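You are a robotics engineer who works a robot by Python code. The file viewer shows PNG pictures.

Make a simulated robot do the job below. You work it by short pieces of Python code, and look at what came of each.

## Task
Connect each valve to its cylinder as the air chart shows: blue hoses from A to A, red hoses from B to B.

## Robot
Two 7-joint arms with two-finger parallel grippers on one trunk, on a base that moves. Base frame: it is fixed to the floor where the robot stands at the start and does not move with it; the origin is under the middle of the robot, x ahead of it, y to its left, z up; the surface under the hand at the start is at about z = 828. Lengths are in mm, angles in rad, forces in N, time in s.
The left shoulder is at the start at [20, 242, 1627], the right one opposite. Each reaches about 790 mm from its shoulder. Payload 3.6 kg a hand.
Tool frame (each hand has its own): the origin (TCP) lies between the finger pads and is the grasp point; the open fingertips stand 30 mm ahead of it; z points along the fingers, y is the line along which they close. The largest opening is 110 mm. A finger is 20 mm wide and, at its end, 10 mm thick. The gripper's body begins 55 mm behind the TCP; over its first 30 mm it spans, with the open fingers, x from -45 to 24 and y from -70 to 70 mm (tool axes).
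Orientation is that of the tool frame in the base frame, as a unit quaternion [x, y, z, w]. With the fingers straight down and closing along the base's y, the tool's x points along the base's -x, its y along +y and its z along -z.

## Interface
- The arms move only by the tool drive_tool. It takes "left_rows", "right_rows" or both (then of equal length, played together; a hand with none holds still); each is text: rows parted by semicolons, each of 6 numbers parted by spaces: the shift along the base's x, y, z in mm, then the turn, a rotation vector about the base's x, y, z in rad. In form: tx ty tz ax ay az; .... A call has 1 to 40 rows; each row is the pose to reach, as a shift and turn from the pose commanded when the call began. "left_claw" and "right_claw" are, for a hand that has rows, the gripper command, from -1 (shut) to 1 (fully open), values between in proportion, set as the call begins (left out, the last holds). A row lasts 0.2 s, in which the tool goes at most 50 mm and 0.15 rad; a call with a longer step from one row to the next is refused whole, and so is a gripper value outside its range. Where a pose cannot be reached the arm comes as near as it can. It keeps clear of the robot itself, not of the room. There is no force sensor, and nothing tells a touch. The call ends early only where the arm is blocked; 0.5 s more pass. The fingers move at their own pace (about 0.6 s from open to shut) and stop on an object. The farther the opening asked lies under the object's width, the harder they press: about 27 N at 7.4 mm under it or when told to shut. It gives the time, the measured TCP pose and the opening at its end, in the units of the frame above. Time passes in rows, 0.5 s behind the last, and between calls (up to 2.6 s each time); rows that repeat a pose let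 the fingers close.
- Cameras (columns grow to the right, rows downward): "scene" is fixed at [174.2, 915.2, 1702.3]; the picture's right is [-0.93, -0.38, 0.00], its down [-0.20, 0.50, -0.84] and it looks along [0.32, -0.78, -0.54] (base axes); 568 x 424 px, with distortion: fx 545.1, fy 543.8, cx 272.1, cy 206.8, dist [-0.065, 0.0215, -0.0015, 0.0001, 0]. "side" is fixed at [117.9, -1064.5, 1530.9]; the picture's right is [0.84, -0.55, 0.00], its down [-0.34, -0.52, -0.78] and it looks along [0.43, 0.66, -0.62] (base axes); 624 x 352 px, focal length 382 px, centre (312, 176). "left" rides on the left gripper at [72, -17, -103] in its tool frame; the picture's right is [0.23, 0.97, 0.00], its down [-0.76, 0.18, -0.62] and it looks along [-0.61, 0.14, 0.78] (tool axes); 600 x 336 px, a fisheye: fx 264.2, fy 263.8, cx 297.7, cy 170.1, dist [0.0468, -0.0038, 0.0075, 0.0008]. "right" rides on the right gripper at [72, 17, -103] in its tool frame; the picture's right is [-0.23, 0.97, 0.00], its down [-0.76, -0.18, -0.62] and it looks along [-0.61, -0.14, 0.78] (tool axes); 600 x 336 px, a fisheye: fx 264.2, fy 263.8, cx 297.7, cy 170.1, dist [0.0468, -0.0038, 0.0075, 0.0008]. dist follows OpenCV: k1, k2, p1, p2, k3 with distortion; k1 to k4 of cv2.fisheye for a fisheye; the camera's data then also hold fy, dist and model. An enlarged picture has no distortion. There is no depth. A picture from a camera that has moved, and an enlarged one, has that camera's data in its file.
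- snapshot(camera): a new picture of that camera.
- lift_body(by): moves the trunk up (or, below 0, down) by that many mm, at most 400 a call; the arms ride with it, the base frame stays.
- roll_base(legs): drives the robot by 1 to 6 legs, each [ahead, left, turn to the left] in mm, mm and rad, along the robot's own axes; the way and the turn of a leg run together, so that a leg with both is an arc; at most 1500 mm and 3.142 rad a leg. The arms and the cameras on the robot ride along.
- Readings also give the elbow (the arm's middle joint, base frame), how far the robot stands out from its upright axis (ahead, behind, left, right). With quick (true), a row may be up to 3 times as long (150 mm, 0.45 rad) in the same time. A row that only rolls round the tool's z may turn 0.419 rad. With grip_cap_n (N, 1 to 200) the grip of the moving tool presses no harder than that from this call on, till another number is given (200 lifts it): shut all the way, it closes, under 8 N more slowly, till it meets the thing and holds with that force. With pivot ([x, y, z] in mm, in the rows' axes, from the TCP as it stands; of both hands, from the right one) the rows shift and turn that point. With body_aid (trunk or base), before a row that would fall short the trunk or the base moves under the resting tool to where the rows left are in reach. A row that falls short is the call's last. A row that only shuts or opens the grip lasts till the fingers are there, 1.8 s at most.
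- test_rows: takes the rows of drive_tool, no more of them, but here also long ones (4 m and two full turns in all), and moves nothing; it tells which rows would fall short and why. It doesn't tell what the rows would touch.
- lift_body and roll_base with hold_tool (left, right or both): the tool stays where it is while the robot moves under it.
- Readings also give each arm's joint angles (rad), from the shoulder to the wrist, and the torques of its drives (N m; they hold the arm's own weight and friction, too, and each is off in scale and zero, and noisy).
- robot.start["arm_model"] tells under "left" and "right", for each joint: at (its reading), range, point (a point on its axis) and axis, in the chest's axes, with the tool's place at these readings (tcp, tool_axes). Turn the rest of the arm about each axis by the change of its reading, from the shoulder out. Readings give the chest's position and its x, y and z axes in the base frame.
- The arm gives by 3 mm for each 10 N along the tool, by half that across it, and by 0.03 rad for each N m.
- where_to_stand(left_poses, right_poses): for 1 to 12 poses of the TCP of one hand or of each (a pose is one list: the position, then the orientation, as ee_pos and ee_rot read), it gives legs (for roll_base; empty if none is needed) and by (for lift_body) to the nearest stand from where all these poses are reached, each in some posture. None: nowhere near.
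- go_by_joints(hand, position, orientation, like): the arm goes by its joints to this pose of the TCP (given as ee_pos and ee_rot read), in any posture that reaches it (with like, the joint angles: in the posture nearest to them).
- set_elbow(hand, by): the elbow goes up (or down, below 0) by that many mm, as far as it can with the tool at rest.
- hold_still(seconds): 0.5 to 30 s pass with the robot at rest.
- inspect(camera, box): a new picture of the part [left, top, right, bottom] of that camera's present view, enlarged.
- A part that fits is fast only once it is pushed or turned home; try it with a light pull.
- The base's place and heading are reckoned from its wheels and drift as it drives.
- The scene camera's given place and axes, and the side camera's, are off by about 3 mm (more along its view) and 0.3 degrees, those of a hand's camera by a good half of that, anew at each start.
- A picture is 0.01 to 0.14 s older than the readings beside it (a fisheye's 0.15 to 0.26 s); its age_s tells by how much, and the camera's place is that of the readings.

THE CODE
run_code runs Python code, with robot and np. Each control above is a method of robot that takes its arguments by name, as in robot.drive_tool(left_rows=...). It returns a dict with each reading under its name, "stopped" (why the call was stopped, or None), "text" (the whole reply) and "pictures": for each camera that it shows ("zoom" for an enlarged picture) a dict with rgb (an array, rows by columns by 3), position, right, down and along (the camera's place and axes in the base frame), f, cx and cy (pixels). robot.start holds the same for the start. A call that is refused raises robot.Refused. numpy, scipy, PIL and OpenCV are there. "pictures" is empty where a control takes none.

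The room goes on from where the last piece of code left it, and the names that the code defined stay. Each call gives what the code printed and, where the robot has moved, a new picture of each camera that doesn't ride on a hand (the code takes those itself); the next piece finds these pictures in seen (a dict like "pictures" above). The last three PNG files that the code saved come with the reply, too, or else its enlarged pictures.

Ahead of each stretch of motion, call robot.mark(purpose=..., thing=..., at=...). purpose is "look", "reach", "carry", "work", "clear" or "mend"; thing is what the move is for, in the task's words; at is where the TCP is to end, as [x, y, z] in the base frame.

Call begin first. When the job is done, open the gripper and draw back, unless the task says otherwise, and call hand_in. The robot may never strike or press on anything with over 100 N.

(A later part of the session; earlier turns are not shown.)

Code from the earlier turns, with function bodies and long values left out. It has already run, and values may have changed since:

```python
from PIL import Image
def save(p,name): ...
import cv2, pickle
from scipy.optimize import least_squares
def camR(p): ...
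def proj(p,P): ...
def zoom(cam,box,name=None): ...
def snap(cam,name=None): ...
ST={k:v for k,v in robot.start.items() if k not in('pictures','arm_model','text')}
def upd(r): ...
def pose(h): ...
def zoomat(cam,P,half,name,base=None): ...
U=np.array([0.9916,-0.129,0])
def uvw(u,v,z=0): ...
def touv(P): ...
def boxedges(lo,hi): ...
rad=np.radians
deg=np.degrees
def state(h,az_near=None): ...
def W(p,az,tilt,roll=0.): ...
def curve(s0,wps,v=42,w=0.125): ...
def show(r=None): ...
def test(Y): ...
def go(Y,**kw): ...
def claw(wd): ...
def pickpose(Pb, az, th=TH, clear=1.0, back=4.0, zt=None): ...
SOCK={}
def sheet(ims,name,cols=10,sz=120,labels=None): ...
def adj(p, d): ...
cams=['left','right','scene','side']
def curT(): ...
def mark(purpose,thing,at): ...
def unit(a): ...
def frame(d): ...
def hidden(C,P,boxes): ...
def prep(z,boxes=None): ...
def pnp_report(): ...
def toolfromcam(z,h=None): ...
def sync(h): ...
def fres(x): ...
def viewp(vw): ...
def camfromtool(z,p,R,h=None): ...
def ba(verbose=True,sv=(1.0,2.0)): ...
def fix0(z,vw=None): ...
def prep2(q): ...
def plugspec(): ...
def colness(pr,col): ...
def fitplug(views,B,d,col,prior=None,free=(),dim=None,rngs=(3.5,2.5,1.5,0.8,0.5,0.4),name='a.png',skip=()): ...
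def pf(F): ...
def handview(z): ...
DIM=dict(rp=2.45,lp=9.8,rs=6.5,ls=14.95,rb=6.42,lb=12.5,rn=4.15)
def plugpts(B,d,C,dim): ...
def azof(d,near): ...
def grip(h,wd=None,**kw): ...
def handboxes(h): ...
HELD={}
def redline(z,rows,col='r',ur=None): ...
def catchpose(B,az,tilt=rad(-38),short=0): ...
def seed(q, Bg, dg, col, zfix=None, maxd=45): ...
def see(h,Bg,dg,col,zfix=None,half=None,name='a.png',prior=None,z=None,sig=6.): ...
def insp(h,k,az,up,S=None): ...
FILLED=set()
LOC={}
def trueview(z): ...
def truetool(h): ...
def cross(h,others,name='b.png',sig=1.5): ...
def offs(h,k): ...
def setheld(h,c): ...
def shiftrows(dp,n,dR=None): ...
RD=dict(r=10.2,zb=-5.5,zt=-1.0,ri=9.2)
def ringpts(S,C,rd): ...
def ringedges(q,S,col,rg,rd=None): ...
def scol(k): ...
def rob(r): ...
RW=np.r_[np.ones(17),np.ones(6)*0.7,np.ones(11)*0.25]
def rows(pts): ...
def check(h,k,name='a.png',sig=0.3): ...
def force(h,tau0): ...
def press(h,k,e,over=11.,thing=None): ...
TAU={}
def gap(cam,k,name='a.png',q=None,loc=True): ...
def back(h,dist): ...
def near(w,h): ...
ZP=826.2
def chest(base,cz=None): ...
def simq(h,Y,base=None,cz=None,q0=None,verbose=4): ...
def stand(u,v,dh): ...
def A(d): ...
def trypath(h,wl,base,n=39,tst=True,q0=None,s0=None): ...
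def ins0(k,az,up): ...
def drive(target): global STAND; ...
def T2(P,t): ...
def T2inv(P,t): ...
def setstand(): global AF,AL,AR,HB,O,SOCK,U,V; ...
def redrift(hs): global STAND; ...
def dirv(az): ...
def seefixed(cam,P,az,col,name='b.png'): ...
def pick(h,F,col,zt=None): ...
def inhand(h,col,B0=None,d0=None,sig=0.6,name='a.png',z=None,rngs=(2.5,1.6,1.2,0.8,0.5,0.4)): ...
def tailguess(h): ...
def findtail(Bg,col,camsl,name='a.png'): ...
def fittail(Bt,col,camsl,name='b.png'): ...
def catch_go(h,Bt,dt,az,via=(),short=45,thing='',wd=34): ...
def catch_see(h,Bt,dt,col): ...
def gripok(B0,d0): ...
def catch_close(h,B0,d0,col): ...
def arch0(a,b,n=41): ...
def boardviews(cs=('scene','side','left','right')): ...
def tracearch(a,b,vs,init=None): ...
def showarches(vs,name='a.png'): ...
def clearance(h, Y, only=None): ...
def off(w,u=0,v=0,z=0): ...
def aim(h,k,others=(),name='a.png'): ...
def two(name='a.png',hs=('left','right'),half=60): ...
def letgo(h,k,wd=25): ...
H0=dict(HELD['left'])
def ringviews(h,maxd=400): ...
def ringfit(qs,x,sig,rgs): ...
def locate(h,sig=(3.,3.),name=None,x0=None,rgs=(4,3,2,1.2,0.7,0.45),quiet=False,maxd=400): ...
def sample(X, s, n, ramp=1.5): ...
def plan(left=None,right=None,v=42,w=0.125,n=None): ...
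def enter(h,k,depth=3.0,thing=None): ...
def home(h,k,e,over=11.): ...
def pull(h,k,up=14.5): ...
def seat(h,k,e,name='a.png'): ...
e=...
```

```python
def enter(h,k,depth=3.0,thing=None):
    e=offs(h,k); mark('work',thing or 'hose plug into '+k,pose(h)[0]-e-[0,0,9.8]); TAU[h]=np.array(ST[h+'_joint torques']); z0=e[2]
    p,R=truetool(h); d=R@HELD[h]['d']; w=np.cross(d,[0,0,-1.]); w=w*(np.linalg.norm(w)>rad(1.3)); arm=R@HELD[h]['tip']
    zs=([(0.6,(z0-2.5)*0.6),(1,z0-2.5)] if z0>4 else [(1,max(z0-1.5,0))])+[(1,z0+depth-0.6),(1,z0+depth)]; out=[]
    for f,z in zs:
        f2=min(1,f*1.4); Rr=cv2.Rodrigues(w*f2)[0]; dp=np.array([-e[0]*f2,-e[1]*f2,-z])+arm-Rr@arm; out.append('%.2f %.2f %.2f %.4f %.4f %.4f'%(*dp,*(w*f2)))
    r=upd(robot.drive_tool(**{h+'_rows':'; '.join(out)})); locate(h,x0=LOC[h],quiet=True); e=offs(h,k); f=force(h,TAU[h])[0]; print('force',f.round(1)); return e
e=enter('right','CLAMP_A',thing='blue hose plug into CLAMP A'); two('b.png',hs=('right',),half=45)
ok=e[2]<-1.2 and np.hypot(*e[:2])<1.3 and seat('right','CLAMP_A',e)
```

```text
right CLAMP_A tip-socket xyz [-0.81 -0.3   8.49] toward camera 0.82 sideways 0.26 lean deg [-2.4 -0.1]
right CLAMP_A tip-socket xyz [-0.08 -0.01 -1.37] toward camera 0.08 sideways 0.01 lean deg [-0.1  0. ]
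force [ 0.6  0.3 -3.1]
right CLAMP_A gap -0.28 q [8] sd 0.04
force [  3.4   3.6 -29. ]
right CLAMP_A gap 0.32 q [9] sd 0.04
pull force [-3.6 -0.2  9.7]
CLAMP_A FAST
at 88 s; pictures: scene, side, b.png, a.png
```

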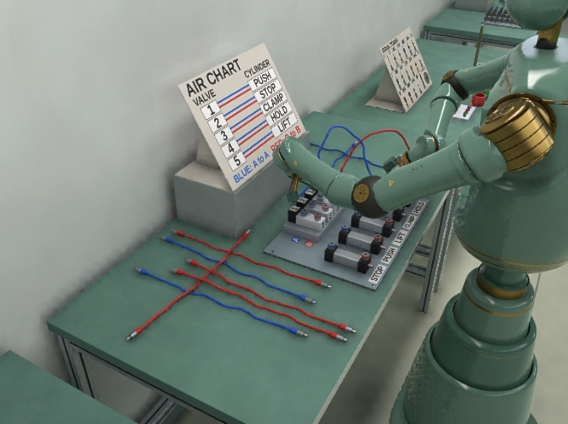

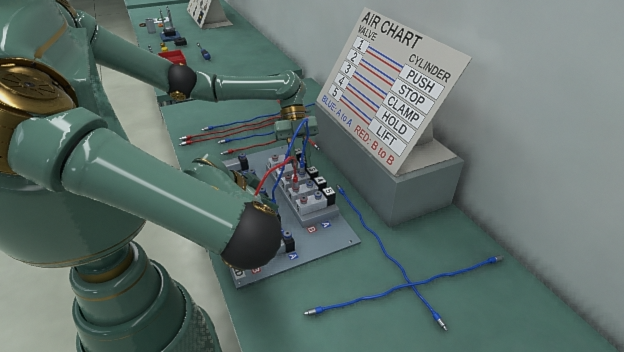

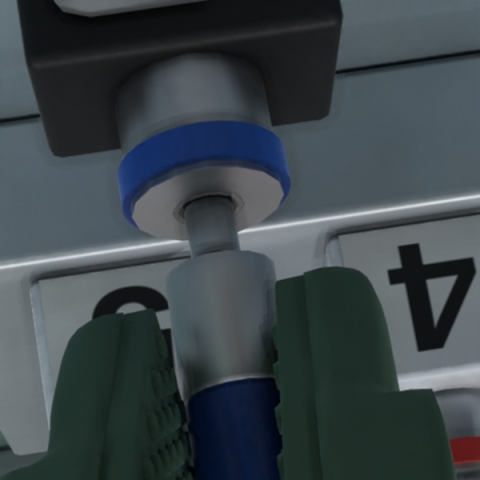

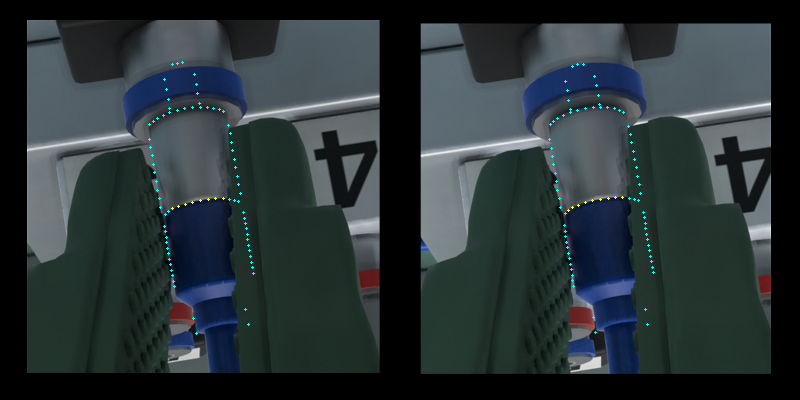

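```python
letgo('right','CLAMP_A',34)
def seated(k,camsl,name=None):
    S=SOCK[k]; vs=[]
    for c in camsl:
        if c in('left','right'): q=trueview(zoomat(c,S+[0,0,12],float(np.clip(30*264/np.linalg.norm(S-pose(c)[0]-[0,0,40]),30,50)),None))
        else: q=prep(zoomat(c,S+[0,0,12],{'scene':47,'side':52}[c],None))
        vs.append(q)
    pri=lambda b,d: np.r_[(b+d*(DIM['ls']+3)-S)[:2]/0.25,d[:2]/0.06]
    F=fitplug(vs,S+[0,0,DIM['ls']],[0,0,-1],scol(k),prior=pri,skip=('front','tip'),rngs=(3,2,1.2,0.8,0.5),name=name)
    print(k,'gap %.2f'%((F['B']+F['d']*DIM['ls']-S)[2]),'lean',deg(F['d'][:2]).round(1),'q',F['qual'],'sd %.2f'%F['sd'][2]); return F
locate('left',x0=LOC['left'],quiet=True); locate('right',x0=LOC['right'],quiet=True)
Fa=seated('CLAMP_A',['left','right']); Fb=seated('3A',['left','right','side']); Fc=seated('4B',['left','side'])
Image.fromarray(np.hstack([Fa['ims'][0],Fb['ims'][1],Fc['ims'][0]])).save('a.png')
F=seefixed('scene',T2([345.1,56.3,826.2],curT()),A(180),'r',name='b.png'); FR2=F
pk=pickpose(F['B'],azof(F['d'],A(180)),zt=819)
wl=[back('left',70),near(W(uvw(130,250,1030),A(120),rad(0)),'left'),near(pk+[0,0,30,0,0,0],'left')]; wl[2][3]=wl[1][3]+(azof(F['d'],A(180))-A(120))
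wr=[back('right',70),near(W(uvw(-10,-30,1070),A(215),rad(-38)),'right')]
Y=plan(left=wl,right=wr); print(len(Y['left']),test(Y)); o=simq('left',Y['left']); print(clearance('right',Y['right']))
```

```text
CLAMP_A gap 0.06 lean [1.6 0.8] q [51, 47] sd 0.02
3A gap 1.74 lean [-1.1 -0.6] q [39, 2, 43] sd 0.05
4B gap 1.13 lean [ 0.4 -0.4] q [0, 45] sd 0.91
scene [-41.9 387.1 826.2] az 179.6 [50]
24 right hand would fall short: row 12, 13, 14, 15, 16, 17, 18, 19, 20, 21, 22, 23, 24 (row 12: joint 4 at its end (1 is at the shoulder); short by 5.0 mm and 0.017 rad; the last pose is in reach with the trunk moved by 50.0 mm; with body_aid the robot looks for a place from which the rows are in reach)
  0 [ 0.9   0.1  -0.7   0.97  1.74 -1.71 -0.78] err 0.2 elbow uvz [ -30.  265. 1098.]
  5 [ 0.89  0.54 -0.74  1.58  1.86 -1.94 -0.16] err 0.0 elbow uvz [ -59.  393. 1118.]
  11 [ 1.09  0.81 -1.08  1.84  2.04 -2.27  0.75] err 0.0 elbow uvz [ -72.  460. 1181.]
  17 [ 1.17  0.93 -1.44  1.69  2.35 -2.39  1.26] err 0.0 elbow uvz [ -88.  483. 1200.]
  23 [ 0.97  0.88 -1.51  1.29  2.47 -2.3   1.25] err 0.0 elbow uvz [-103.  473. 1156.]
  max err 0.2 min elbow bend 0.97 max |j5,j6,j7| [2.47 2.4  1.3 ]
{'4B-HOLD_B': '14(row 2,body) end 108'}
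at 89 s; pictures: scene, side, a.png, b.png
```

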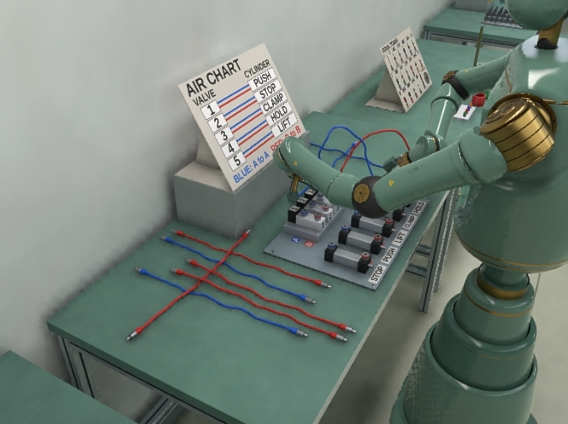

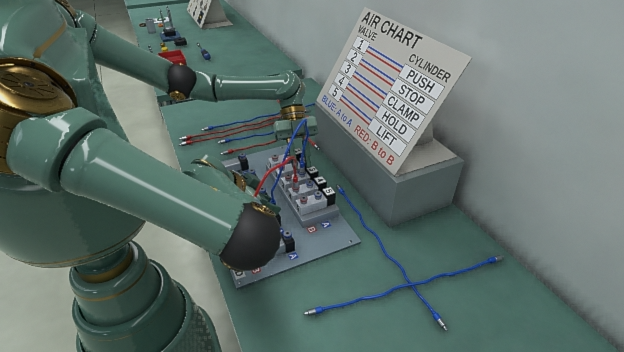

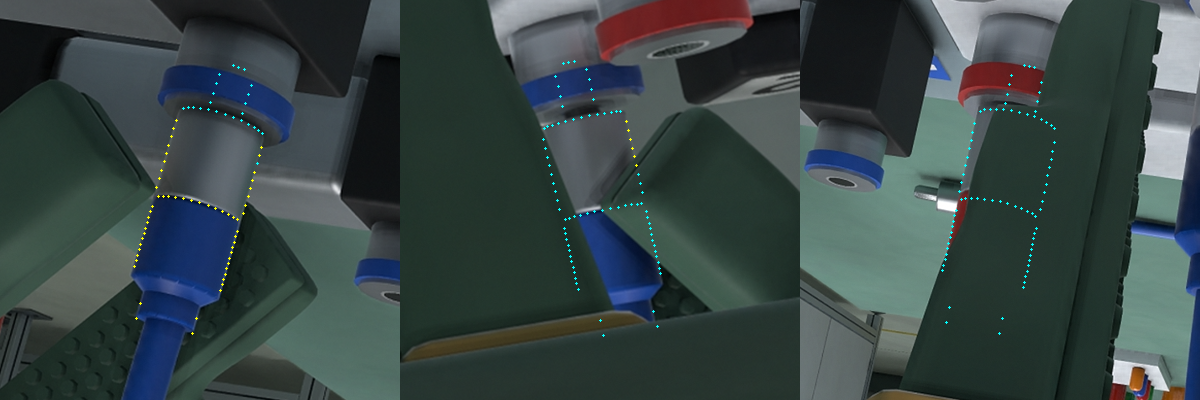

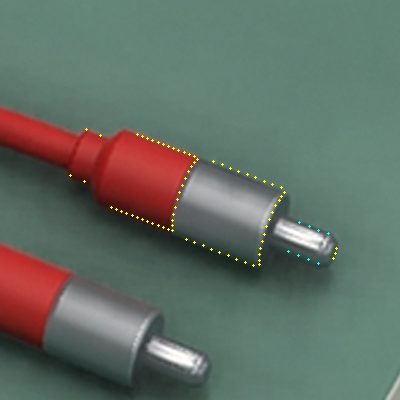

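```python
def closeup(cam,k,mm=22,dz=6,sz=400):
    P=SOCK[k]+[0,0,dz]; z=zoomat(cam,P,{'scene':47,'side':52}.get(cam,float(np.clip(mm*264/np.linalg.norm(P-snap(cam)['position']),24,70))),None); q=prep(z) if cam in('scene','side') else trueview(z)
    c=proj(q,P)[0]; up=proj(q,P+[0,0,1])[0]-c; a=np.arctan2(up[0],-up[1]); sc=q['f']/((P-q['position'])@q['along']); M=cv2.getRotationMatrix2D((float(c[0]),float(c[1])),float(deg(a)),sz/(2*mm*sc)); M[:,2]+=sz/2-c
    return cv2.warpAffine(np.asarray(z['rgb']).astype(np.uint8),M,(sz,sz),flags=cv2.INTER_CUBIC)
Image.fromarray(np.vstack([np.hstack([closeup('left','3A'),closeup('right','3A'),closeup('side','3A')]),np.hstack([closeup('left','CLAMP_A'),closeup('left','HOLD_B'),closeup('side','4B')])])).save('a.png')
print(gap('left','3A',name=None)[0],gap('side','3A',name=None)[0],gap('side','4B',name=None)[0],gap('left','HOLD_B',name=None)[0],gap('left','CLAMP_A',name=None)[0])
```

```text
left 3A gap 1.65 q [8] sd 0.04
side 3A gap 1.86 q [5] sd 0.13
side 4B gap 1.22 q [34] sd 0.12
left HOLD_B gap 2.34 q [12] sd 0.11
left CLAMP_A gap 0.38 q [29] sd 0.03
1.6496195354069876 1.8620930032304166 1.2177347640105616 2.3444046603674913 0.3830129435572651
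at 89 s; pictures: a.png
```

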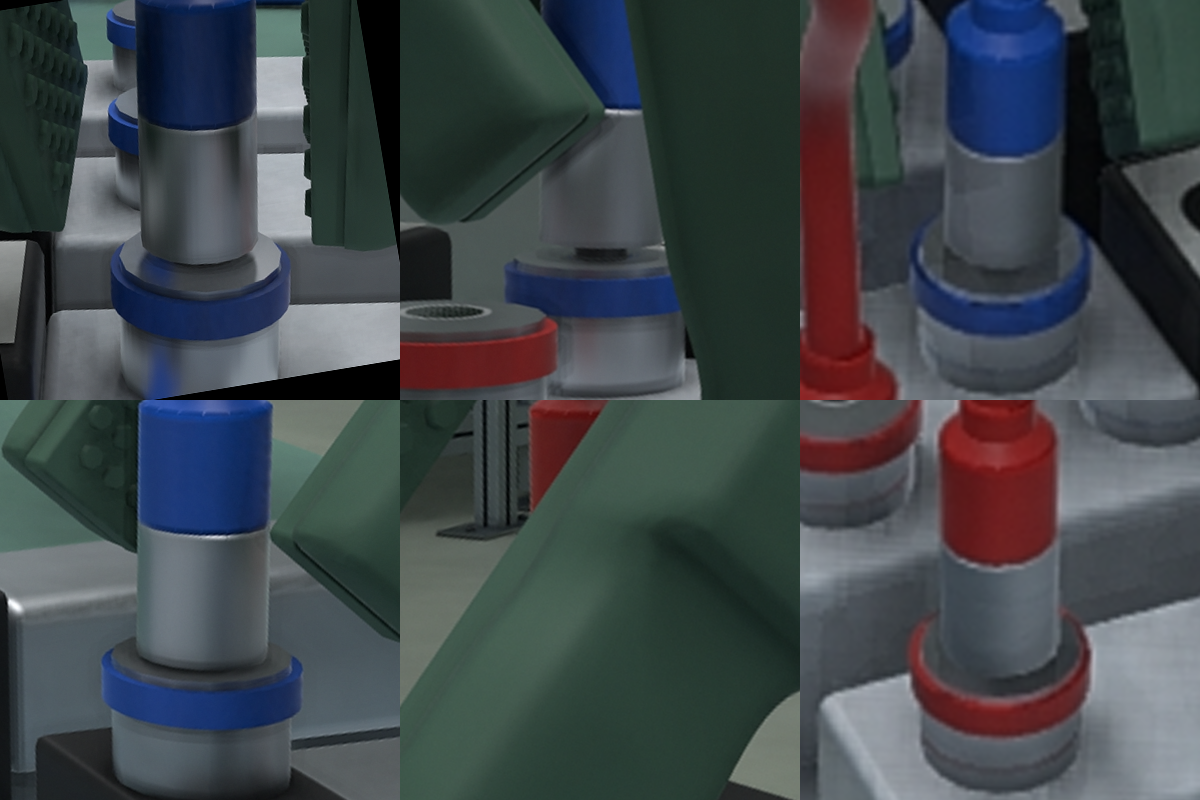

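```python
wr=[back('right',70),near(W(uvw(25,-10,1075),A(215),rad(-38)),'right')]
Y=plan(right=wr); t=test(Y); print(t,clearance('right',Y['right']))
if not t.startswith('every'):
    wr=[back('right',45),near(W(uvw(45,-10,1050),A(220),rad(-38)),'right')]; Y=plan(right=wr); t=test(Y); print(t,clearance('right',Y['right']))
if t.startswith('every'):
    mark('clear','blue hose from valve 3 to CLAMP',wr[-1]); go(Y); show(); locate('left',x0=LOC['left']); locate('right',x0=LOC['right'])
    for k in('CLAMP_A','HOLD_B','3A'): gap('left',k,name=None,loc=False)
    Image.fromarray(np.vstack([np.hstack([closeup('left','CLAMP_A'),closeup('left','HOLD_B'),closeup('side','HOLD_B')]),np.hstack([closeup('side','CLAMP_A'),closeup('side','3A'),closeup('side','4B')])])).save('a.png')
    for k in('CLAMP_A','HOLD_B','3A','4B'): gap('side',k,name=None)
```

```text
every row is in reach {'4B-HOLD_B': '14(row 0,body) end 105'}
left [ 542.  -338.8  929.3] uv [210.   19.7] az/tilt/roll [ 72.7 -39.4   0.1] w 24.7 elbow [330.1, -73.5, 1097.3] q [ 0.89  0.08 -0.7   0.93  1.71 -1.67 -0.82]
right [ 354.7 -346.2 1073.2] uv [ 25.1 -11. ] az/tilt/roll [207.6 -38.    0.5] w 34.2 elbow [292.5, -684.5, 1211.5] q [ 1.35  0.5  -1.61  2.43  1.19 -1.79  1.88]
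t 91.3 stopped None base [16.8, -284.0, -0.118] chest [40.5, -287.1, 1294.2]
left rings {'2A': 23, '2B': 22, '3A': 23, '3B': 23, '4A': 8, 'LIFT_A': 23, '5A': 9, 'LIFT_B': 23, 'CLAMP_A': 23} top 0.79 corr [ 2.   0.8  0.7 -3.6 -0.5 -1.3] sd [0.03 0.04 0.04]
right rings {'PUSH_A': 22, '4B': 21, '5B': 16, '3B': 20, '2B': 20, '4A': 9, '5A': 13, '3A': 20, '1B': 21} top 0.86 corr [-0.6  0.5  0.7 -0.7 -0.7  0.8] sd [0.21 0.15 0.08]
left CLAMP_A gap 0.35 q [25] sd 0.03
left HOLD_B gap -0.29 q [36] sd 0.04
left 3A gap 1.69 q [9] sd 0.04
side CLAMP_A gap -0.74 q [6] sd 0.14
side HOLD_B gap 0.28 q [18] sd 0.12
side 3A gap -0.55 q [1] sd 0.95
side 4B gap 0.00 q [0] sd 6.67
at 91 s; pictures: scene, side, a.png
```

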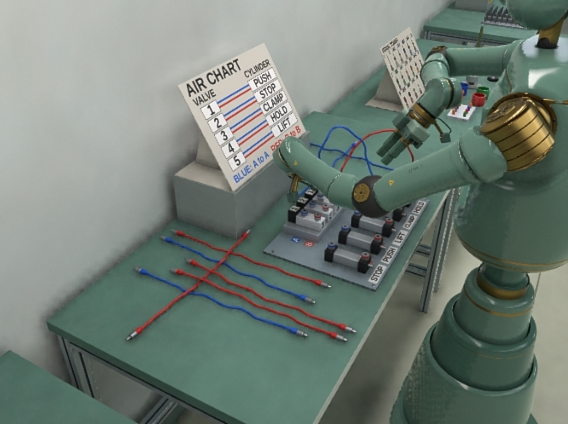

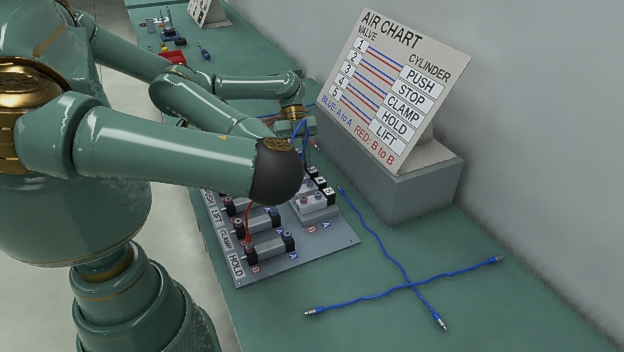

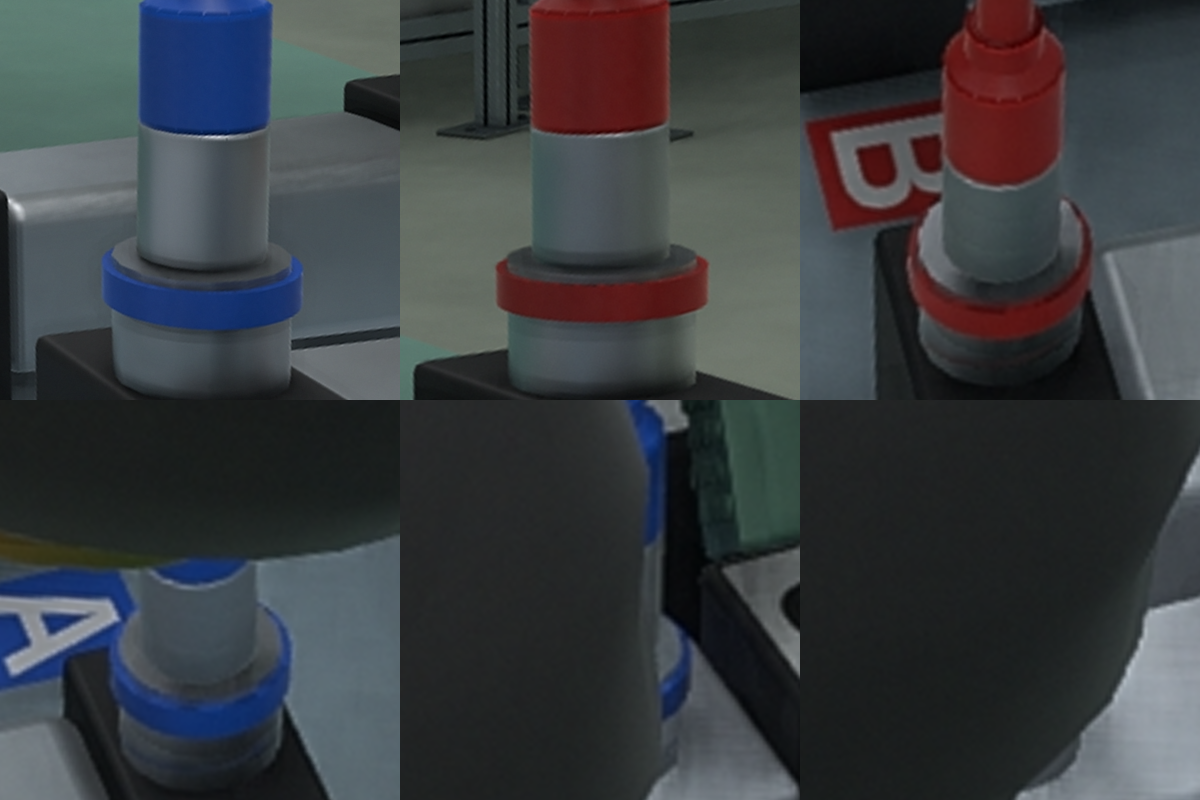

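```python
mark('mend','blue hose plug in valve 3 A',pose('left')[0])
locate('left',x0=LOC['left'],quiet=True); p,R=truetool('left'); B0=R.T@(SOCK['3A']+[0,0,DIM['ls']+1.7]-p); print(B0)
grip('left'); TAU['left']=np.array(ST['left_joint torques']); B0[1]=0; inhand('left','b',B0,R.T@np.array([0,0,-1.]),sig=0.3,name=None)
print(gap('left','3A',name=None)[0]); z0=pose('left')[0][2]
upd(robot.drive_tool(left_rows=rows([(0,0,z) for z in(2,4,5,5)]))); print('rose',pose('left')[0][2]-z0,force('left',TAU['left']))
g,F=gap('left','3A',name=None); offs('left','3A'); Image.fromarray(closeup('left','3A')).save('a.png')
```

```text
[-3.46  -0.661 25.834]
left in hand B [-2.98 -0.1  26.21] angle 39.8 tip [12.87 -0.33 45.21] q [22] sd [0.07 0.25 0.12 0.08 0.15]
left 3A gap 1.50 q [4] sd 0.06
1.5031402199557995
rose 2.3999999999999773 (array([-2.513,  0.144, 10.911]), array([-0.18,  0.21,  0.12, -0.11,  0.07,  0.06, -0.04]))
left 3A gap 1.83 q [2] sd 0.06
left 3A tip-socket xyz [ 0.35  0.36 -7.94] toward camera 0.45 sideways -0.23 lean deg [-0.5  0.9]
at 93 s; pictures: scene, side, a.png
```

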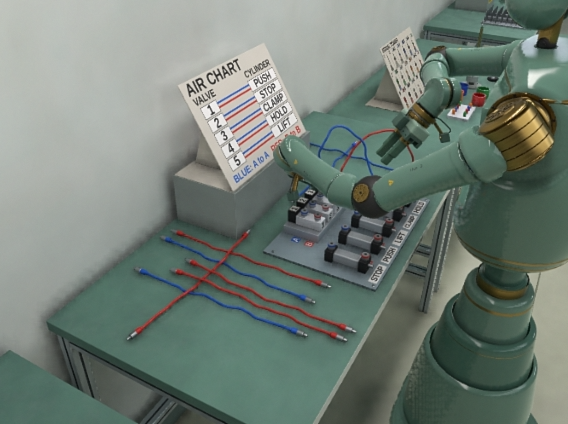

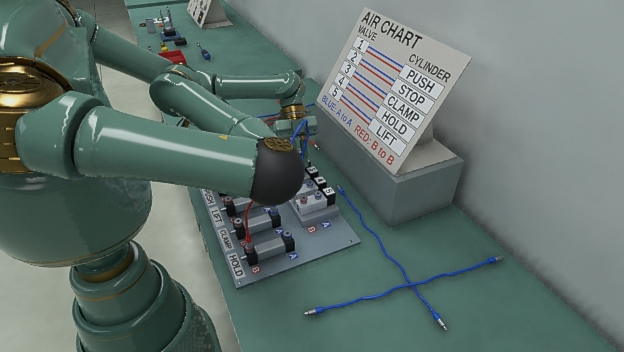

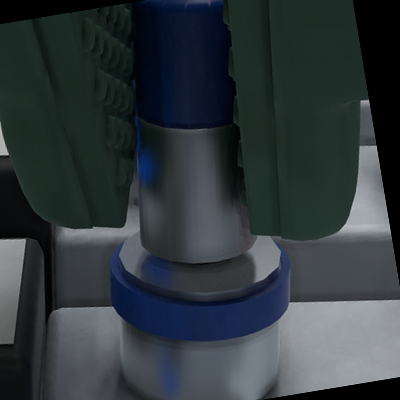

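```python
def depth(h,k):
    locate(h,x0=LOC[h],quiet=True); H0=dict(HELD[h]); p,R=truetool(h); g0=(p+R@H0['tip']-SOCK[k])[2]+9.8
    g,F=gap(h,k,name=None,loc=False); print('   by hand %.2f'%g0,'force',force(h,TAU[h])[0].round(1)); return g0,g
mark('work','blue hose plug into valve 3 A',pose('left')[0]-[0,0,2])
upd(robot.drive_tool(left_rows=rows([(0,0,-z) for z in(6,12,17,20.5,21)]))); depth('left','3A'); a1=closeup('left','3A')
upd(robot.drive_tool(left_rows=rows([(0,0,z) for z in(7,12.5,14.2,14.2)]))); depth('left','3A'); a2=closeup('left','3A')
Image.fromarray(np.hstack([a1,a2])).save('a.png')
```

```text
left 3A gap -0.31 q [5] sd 0.05
   by hand -0.06 force [  5.7  -6.4 -26.2]
left 3A gap 0.06 q [3] sd 0.06
   by hand -0.07 force [-0.1 -3.1  1.7]
at 95 s; pictures: scene, side, a.png
```

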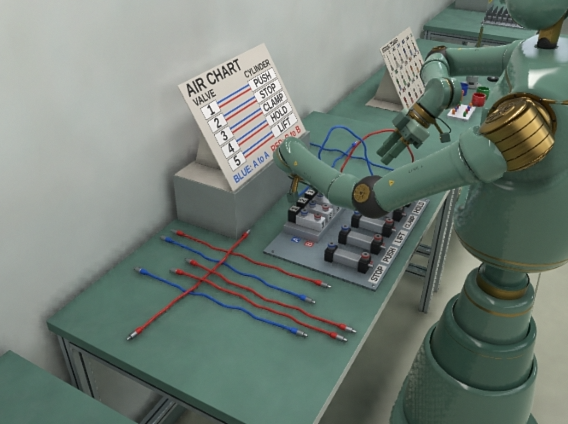

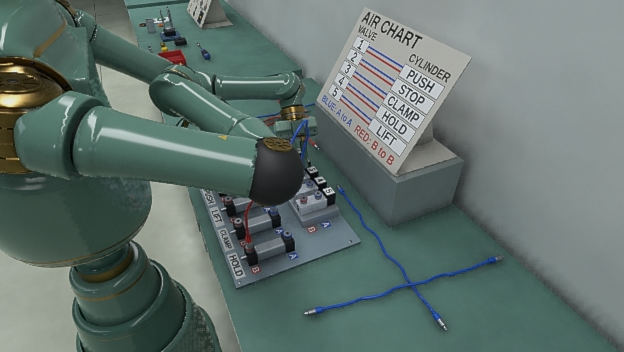

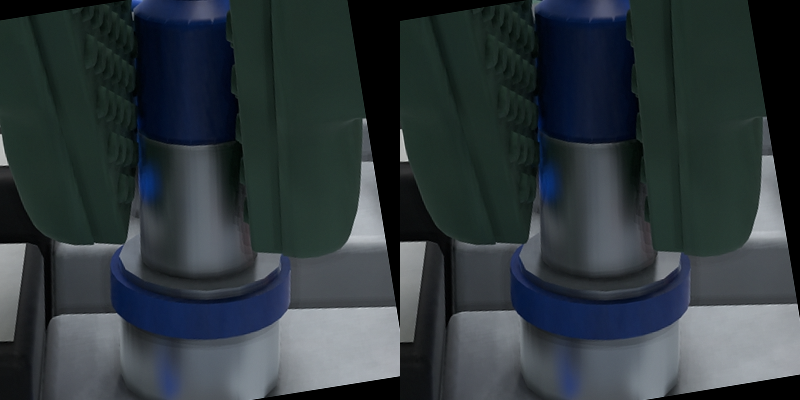

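```python
upd(robot.drive_tool(left_rows=rows([(0,0,z) for z in(2.5,4.5,5,5,5)]))); depth('left','3A'); a1=closeup('left','3A'); Image.fromarray(a1).save('a.png')
```

```text
left 3A gap 1.72 q [4] sd 0.05
   by hand 1.50 force [ 0.   1.5 11.2]
at 96 s; pictures: scene, side, a.png
```

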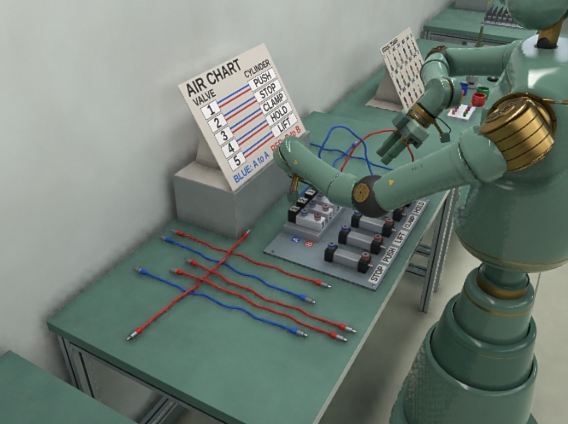

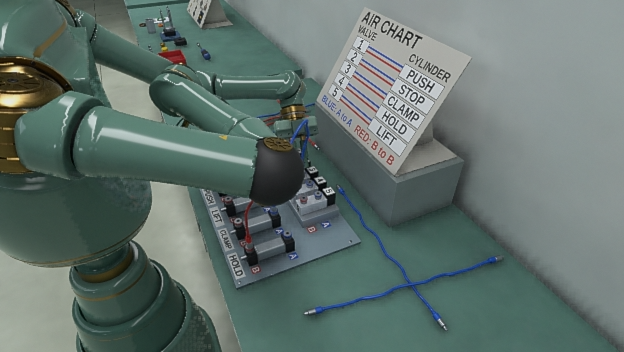

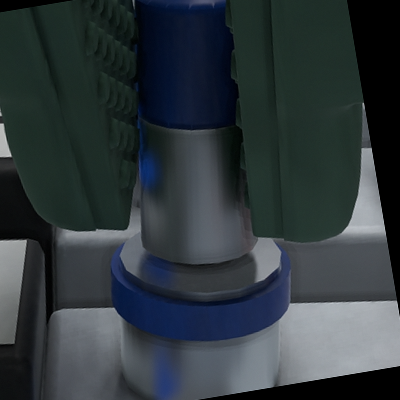

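```python
def reseat(h,k,down=11.5,rest=5.5):
    upd(robot.drive_tool(**{h+'_rows':rows([(0,0,-z) for z in(down*0.55,down,down,rest+0.7,rest)])})); return depth(h,k)
def letgo(h,k,wd=25):
    FILLED.add(k); mark('clear','hose plug in '+k,pose(h)[0]); upd(robot.drive_tool(**{h+'_rows':'0 0 0 0 0 0',h+'_claw':claw(wd)})); HELD.pop(h,None)
reseat('left','3A'); letgo('left','3A'); gap('left','3A',name=None)
vs=boardviews(); P=tracearch('3A','CLAMP_A',vs); print(np.array([touv(p) for p in P[::4]]).round().tolist()); P=tracearch('4B','HOLD_B',vs); print(np.array([touv(p) for p in P[::4]]).round().tolist()); showarches(vs)
for az in(90,105,120,135):
    w=catchpose(SOCK['4B']+[0,0,16.2],A(az),rad(-36)); print(az,clearance('left',w))
```

```text
left 3A gap -0.08 q [5] sd 0.05
   by hand -0.11 force [ 2.  -0.1  0.7]
left 3A gap 0.05 q [8] sd 0.04
[[208.0, 0.0, 931.0], [213.0, -4.0, 971.0], [218.0, -10.0, 1010.0], [215.0, -19.0, 1048.0], [201.0, -38.0, 1077.0], [175.0, -65.0, 1082.0], [149.0, -83.0, 1061.0], [128.0, -93.0, 1028.0], [111.0, -95.0, 992.0], [97.0, -91.0, 953.0], [92.0, -88.0, 911.0]]
[[168.0, -50.0, 931.0], [165.0, -57.0, 970.0], [155.0, -77.0, 1003.0], [139.0, -102.0, 1031.0], [117.0, -128.0, 1051.0], [88.0, -154.0, 1058.0], [55.0, -174.0, 1048.0], [26.0, -181.0, 1022.0], [8.0, -181.0, 988.0], [0.0, -178.0, 950.0], [-0.0, -176.0, 911.0]]
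90 {'4B-HOLD_B': '-9(row 0,fing) end -9', '3A-CLAMP_A': '-8(row 0,body) end -8'}
105 {'4B-HOLD_B': '-9(row 0,fing) end -9', '3A-CLAMP_A': '1(row 0,body) end 1'}
120 {'4B-HOLD_B': '-9(row 0,fing) end -9', '3A-CLAMP_A': '14(row 0,body) end 14'}
135 {'4B-HOLD_B': '-9(row 0,fing) end -9', '3A-CLAMP_A': '23(row 0,body) end 23'}
at 98 s; pictures: scene, side, a.png
```

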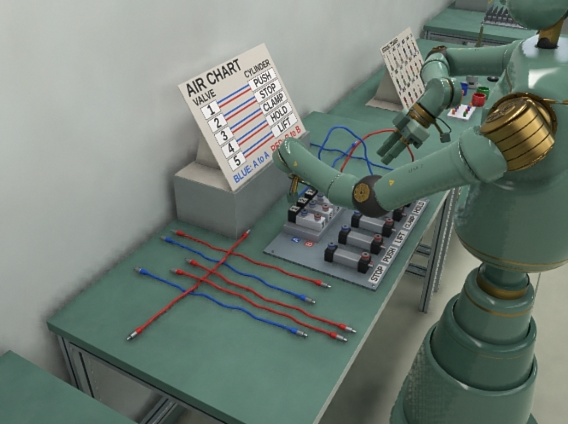

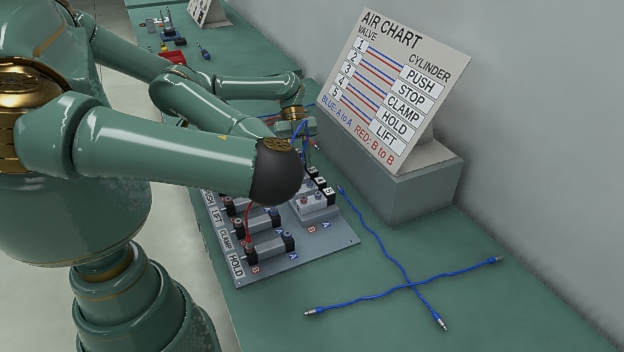

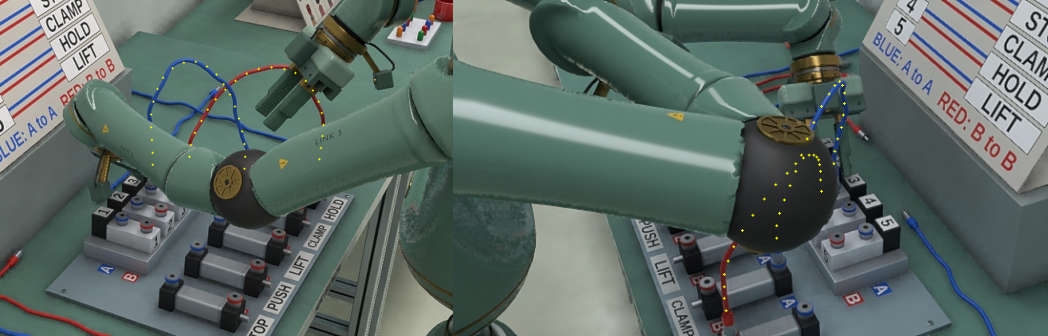

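```python
locate('left',x0=LOC['left'],quiet=True); err=truetool('left')[0]-pose('left')[0]; print(err)
az=A(110); Bp=SOCK['4B']+[0,0,17]-err; cp=near(catchpose(Bp,az,rad(-37)),'left'); mark('mend','red hose plug in valve 4 B',cp)
Y=plan(left=[back('left',42),near(catchpose(Bp+[0,0,22],az,rad(-37),short=42),'left'),cp],v=25); t=test(Y); print(t,len(Y['left']),clearance('left',Y['left']))
if t.startswith('every'):
    go(Y); locate('left',x0=LOC['left']); g,F=gap('left','4B',name=None,loc=False); p,R=truetool('left'); B0=R.T@(F['B']-p); d0=R.T@F['d']; print(B0,gripok(B0,d0)); Image.fromarray(closeup('left','4B',30)).save('a.png')
```

```text
[ 2.872 -0.528 -0.165]
every row is in reach 11 {'4B-HOLD_B': '-7(row 10,fing) end -7', '3A-CLAMP_A': '-1(row 0,fing) end 8'}
left rings {'2B': 18, '3B': 23, '2A': 23, '3A': 22, '4B': 23, '4A': 19, 'CLAMP_A': 23, '5A': 2, 'HOLD_A': 11} top 0.87 corr [ 0.8  1.7 -0.6 -1.8 -0.4  0.8] sd [0.04 0.05 0.02]
left 4B gap -0.49 q [9] sd 0.04
front corner over shoulder 6.6, axis inside the pad 10.4
[ 0.446  1.161 26.565] True
at 101 s; pictures: scene, side, a.png
```

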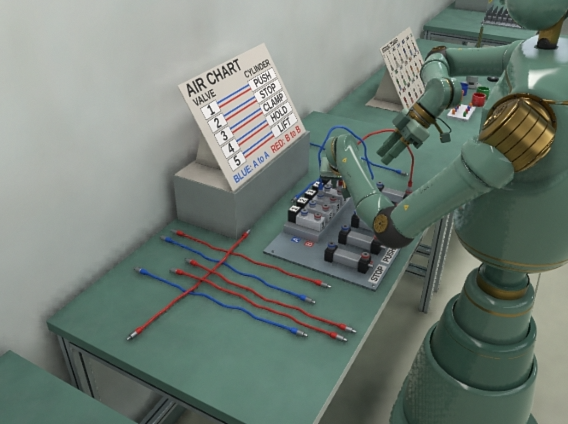

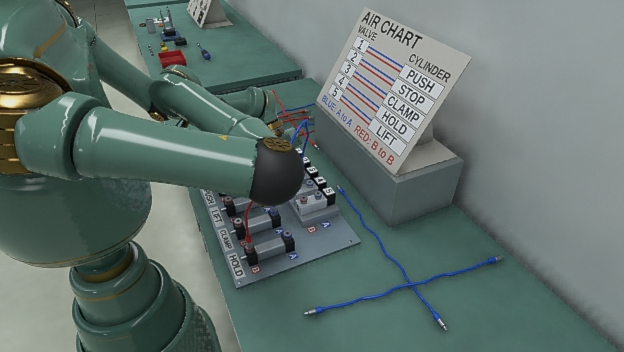

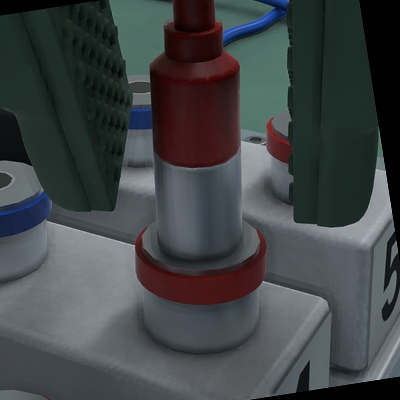

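```python
locate('right',x0=LOC['right'],quiet=True); Fa=seated('4B',['left','right'],name='a.png'); Fb=seated('3A',['left','right'])
```

```text
4B gap 0.09 lean [-0.4 -2.9] q [53, 9] sd 0.03
3A gap 0.80 lean [ 1.5 -1.2] q [56, 0] sd 0.12
at 101 s; pictures: a.png
```

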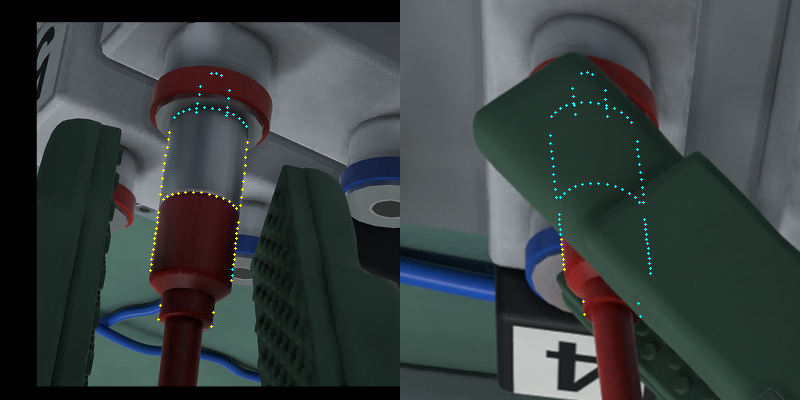

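```python
p,R=truetool('left'); B0=R.T@(Fa['B']-p); d0=R.T@Fa['d']; dy=R[:,1]*B0[1]; print(B0)
mark('work','red hose plug in valve 4 B',pose('left')[0])
upd(robot.drive_tool(left_rows=rows([dy]),left_claw=-1.)); grip('left') if ST['left_grip_width']>13.5 else None
TAU['left']=np.array(ST['left_joint torques']); B0[1]=0; inhand('left','r',B0,unit(d0*[1,0,1]),sig=0.3,name=None); print(ST['left_grip_width'])
upd(robot.drive_tool(left_rows=rows([(0,0,-z) for z in(6,11,12,5,-3,-5.3,-5.5,-5.5)]))); g0,g=depth('left','4B'); a1=closeup('left','4B')
if g0<2.6:
    reseat('left','4B'); letgo('left','4B'); gap('left','4B',name=None)
Image.fromarray(np.hstack([a1,closeup('left','4B'),closeup('left','3A')])).save('a.png')
```

```text
[ 0.54   1.398 25.803]
left in hand B [ 0.75  0.01 25.88] angle 33.7 tip [14.47  0.15 46.48] q [27] sd [0.09 0.23 0.14 0.1  0.11]
12.0
left 4B gap 0.11 q [8] sd 0.04
   by hand 0.43 force [-2.7  3.1  8. ]
left 4B gap -0.64 q [10] sd 0.04
   by hand -0.16 force [ 0.1 -0.4 -3.2]
left 4B gap -0.53 q [34] sd 0.04
at 105 s; pictures: scene, side, a.png
```

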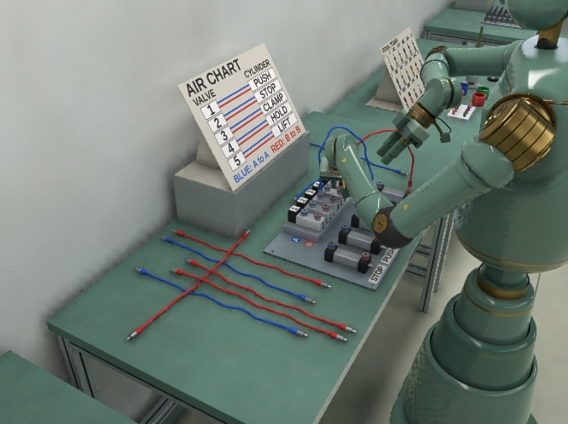

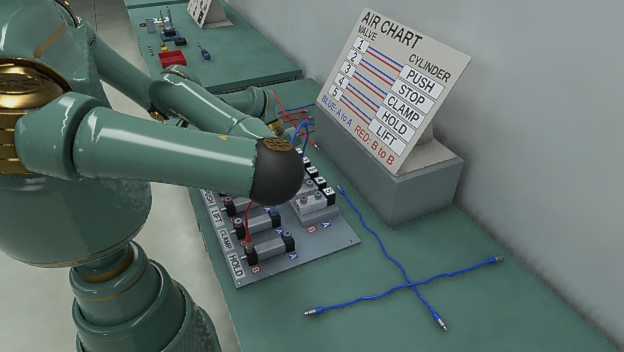

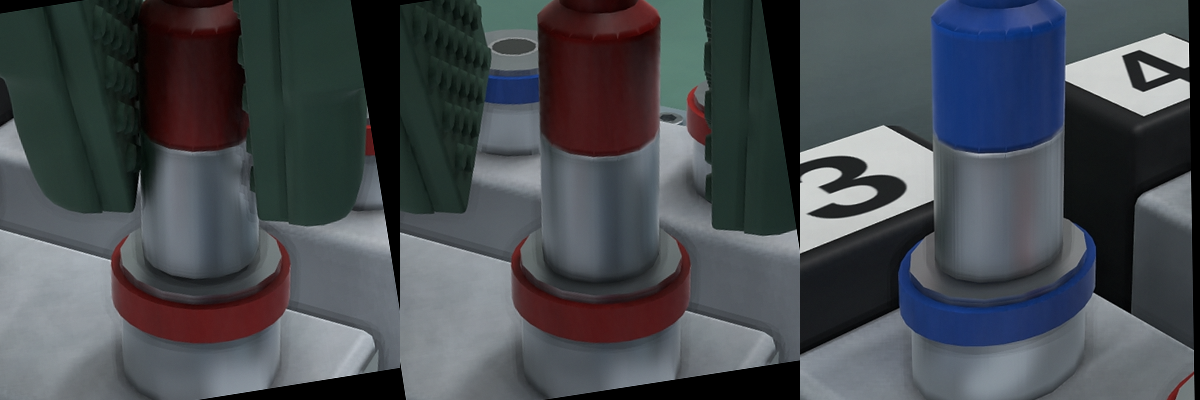

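```python
def topick(h,F,azn,via,thing,wd=25,hover=28,other=None,run=True):
    az=azof(F['d'],azn); pk=pickpose(F['B'],az,zt=819); wl=[np.array(v) for v in via]+[pk+[0,0,hover,0,0,0]]
    prev=state(h)[3]
    for w in wl: w[3]+=2*np.pi*np.round((prev-w[3])/(2*np.pi)); prev=w[3]
    Y=plan(**{h:wl},**(other or {})); t=test(Y); print(len(Y[h]),t,clearance(h,Y[h][3:]))
    if not t.startswith('every') or not run: return None
    mark('reach',thing,pk); go(Y,**{h+'_claw':claw(wd)}); return True
if topick('left',FR2,A(180),[back('left',65),W(uvw(90,230,1010),A(140),rad(5))],'red hose for valve 3 and CLAMP, first plug',wd=24):
    show(); F=see('left',FR2['B'],FR2['d'],'r',zfix=ZP,sig=2.5); save(F['z'],'b.png')
```

```text
21 every row is in reach {'4B-HOLD_B': '92(row 0,fing) end 392', '3A-CLAMP_A': '67(row 0,fing) end 351'}
left [356.9  54.8 874.8] uv [-22.6 387.2] az/tilt/roll [172.4  50.3  -0.1] w 24.8 elbow [277.9, 146.8, 1142.2] q [ 0.88  0.87 -1.37  1.29  2.46 -2.4   1.33]
right [ 354.7 -345.1 1074. ] uv [25.  -9.9] az/tilt/roll [207.7 -37.9   0.3] w 34.2 elbow [290.3, -685.0, 1212.3] q [ 1.35  0.5  -1.61  2.43  1.19 -1.79  1.88]
t 109.4 stopped None base [16.8, -284.0, -0.118] chest [40.8, -286.9, 1294.2]
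B [333.9   59.21 822.44] d [-0.992  0.129 -0.014] sd [0.18 0.07 0.46 0.19 0.11] q [66] {}
at 109 s; pictures: scene, side, a.png, b.png
```

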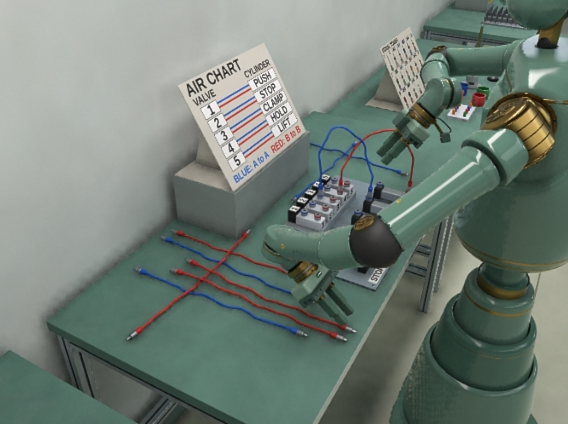

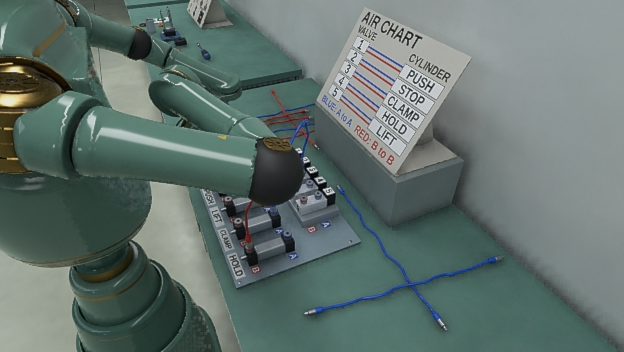

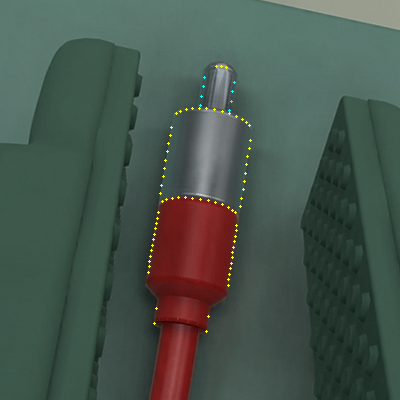

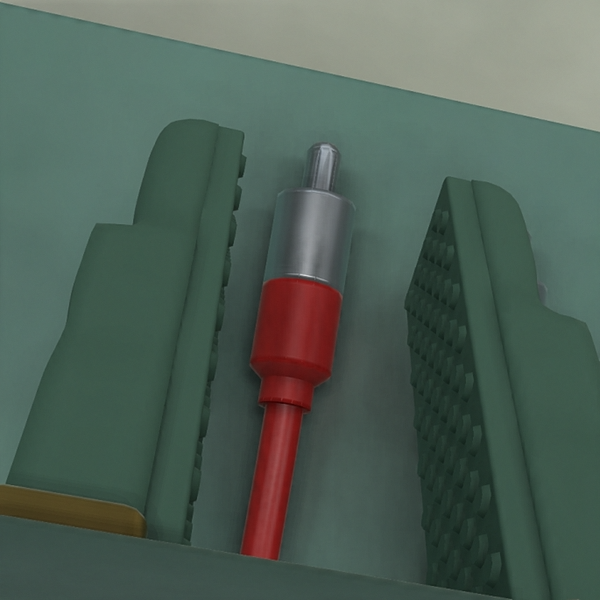

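```python
F=pick('left',F,'r'); s=state('left')
def chain(h,wl):
    prev=state(h)[3]; out=[]
    for w in wl:
        w=np.array(w,float); w[3]+=2*np.pi*np.round((prev-w[3])/(2*np.pi)); prev=w[3]; out.append(w)
    return out
wl=chain('left',[s+np.r_[8*U+[0,0,55],0,0,0],W(uvw(120,370,1080),A(165),rad(15)),W(uvw(190,330,1250),A(135),rad(-18)),W(uvw(140,285,1335),A(105),rad(-37)),W(uvw(85,240,1345),A(92),rad(-38))])
Y=plan(left=wl,v=38); t=test(Y); print(len(Y['left']),t); o=simq('left',Y['left'])
```

```text
expected [-5.47  0.96 31.78] width 12.0
left in hand B [-4.91  0.19 29.78] angle 39.1 tip [10.71  0.2  48.97] q [31] sd [0.24 0.11 0.56 0.15 0.1 ]
24 every row is in reach
  0 [ 0.85  0.84 -1.35  1.23  2.41 -2.37  1.27] err 0.0 elbow uvz [-112.  464. 1134.]
  5 [ 1.22  0.97 -1.35  1.54  2.6  -2.54  1.48] err 0.0 elbow uvz [ -94.  493. 1217.]
  11 [ 1.35  0.92 -0.93  1.63  2.4  -2.52  1.11] err 0.0 elbow uvz [ -75.  486. 1250.]
  17 [ 1.37  0.83 -0.53  1.59  2.56 -2.48  0.62] err 0.0 elbow uvz [ -58.  472. 1259.]
  23 [ 1.66  1.02 -0.92  1.79  2.83 -2.04  0.14] err 4.9 elbow uvz [ -95.  505. 1314.]
  max err 4.9 min elbow bend 1.23 max |j5,j6,j7| [2.83 2.54 1.5 ]
at 113 s; pictures: scene, side, a.png
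```

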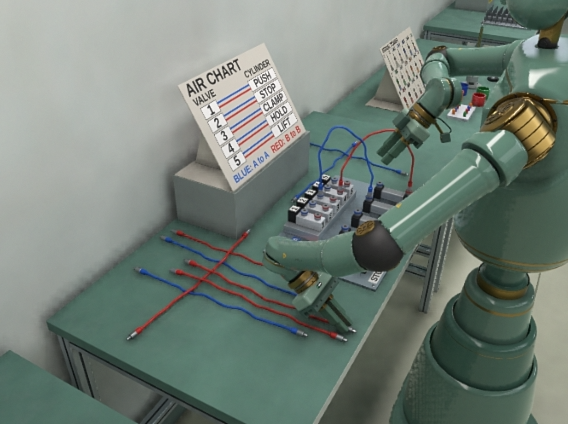

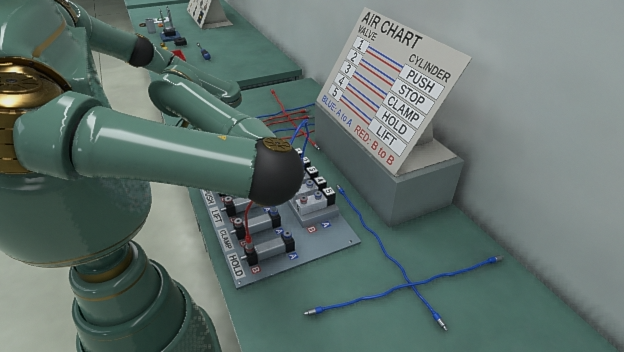

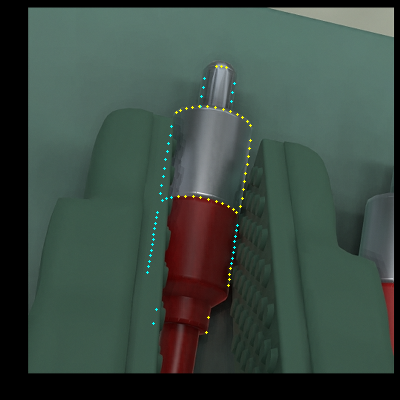

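```python
z=zoomat('scene',FR2['B']+[0,0,5],47,None); q=prep(z); p,R=pose('left'); c=proj(q,FR2['B'])[0]
segs=[(p+R@np.array(a),p+R@np.array(b)) for a,b in boxedges((-10,6,0),(10,16,30))]
im=np.asarray(z['rgb']).astype(np.uint8); k=4; M=np.array([[k,0,350-k*c[0]],[0,k,350-k*c[1]]]); im=cv2.warpAffine(im,M,(700,600),flags=cv2.INTER_CUBIC)
for a,b in segs:
    u=(proj(q,[a,b])-c)*k+350; cv2.line(im,tuple(u[0].round().astype(int).tolist()),tuple(u[1].round().astype(int).tolist()),(255,255,0),1)
Image.fromarray(im).save('a.png'); print(p+R@np.array([-10,0,30.]),q['f']/np.linalg.norm(FR2['B']-q['position'])*k)
```

```text
[338.011  57.716 820.1  ] 10.32085172343527
at 113 s; pictures: a.png
```

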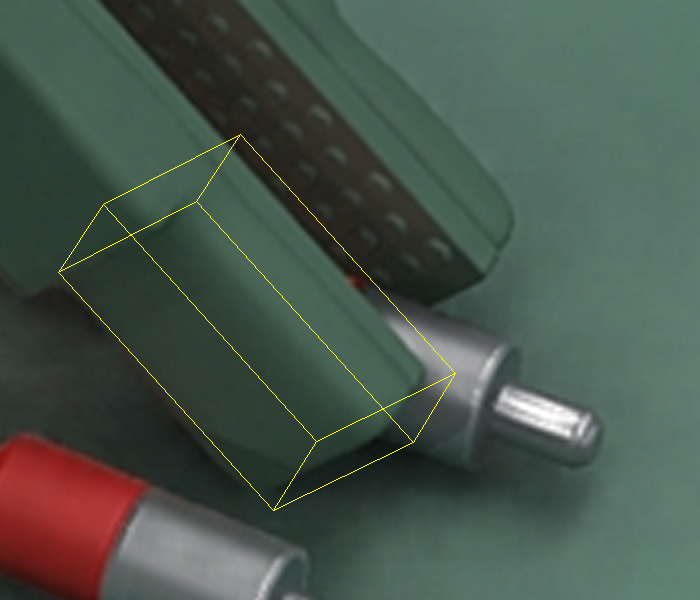

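```python
mark('carry','red hose for valve 3 and CLAMP',insp('left','3B',A(105),-10)); go(Y); show(); F=inhand('left','r',sig=1.5,name='b.png')
Bt=findtail(tailguess('left'),'r',['right','scene','side'])
```

```text
left [ 444.4 -104.8 1343.5] uv [ 84.1 239.7] az/tilt/roll [ 85.2 -38.3  -0.1] w 12.1 elbow [305.4, 173.9, 1307.0] q [ 1.61  0.99 -0.84  1.78  2.86 -2.1   0.19]
right [ 354.7 -345.1 1073.9] uv [25.  -9.9] az/tilt/roll [207.7 -37.9   0.2] w 34.2 elbow [290.3, -685.0, 1212.3] q [ 1.35  0.5  -1.61  2.43  1.19 -1.8   1.89]
t 118.9 stopped None base [16.8, -284.0, -0.118] chest [40.3, -287.6, 1293.5]
left in hand B [-4.1   0.   28.54] angle 41.7 tip [12.36 -0.12 47.02] q [30] sd [0.04 0.56 0.28 0.08 0.18]
views 1 guess [  89.  114. 1033.]
at 124 s; pictures: scene, side, b.png, a.png
```

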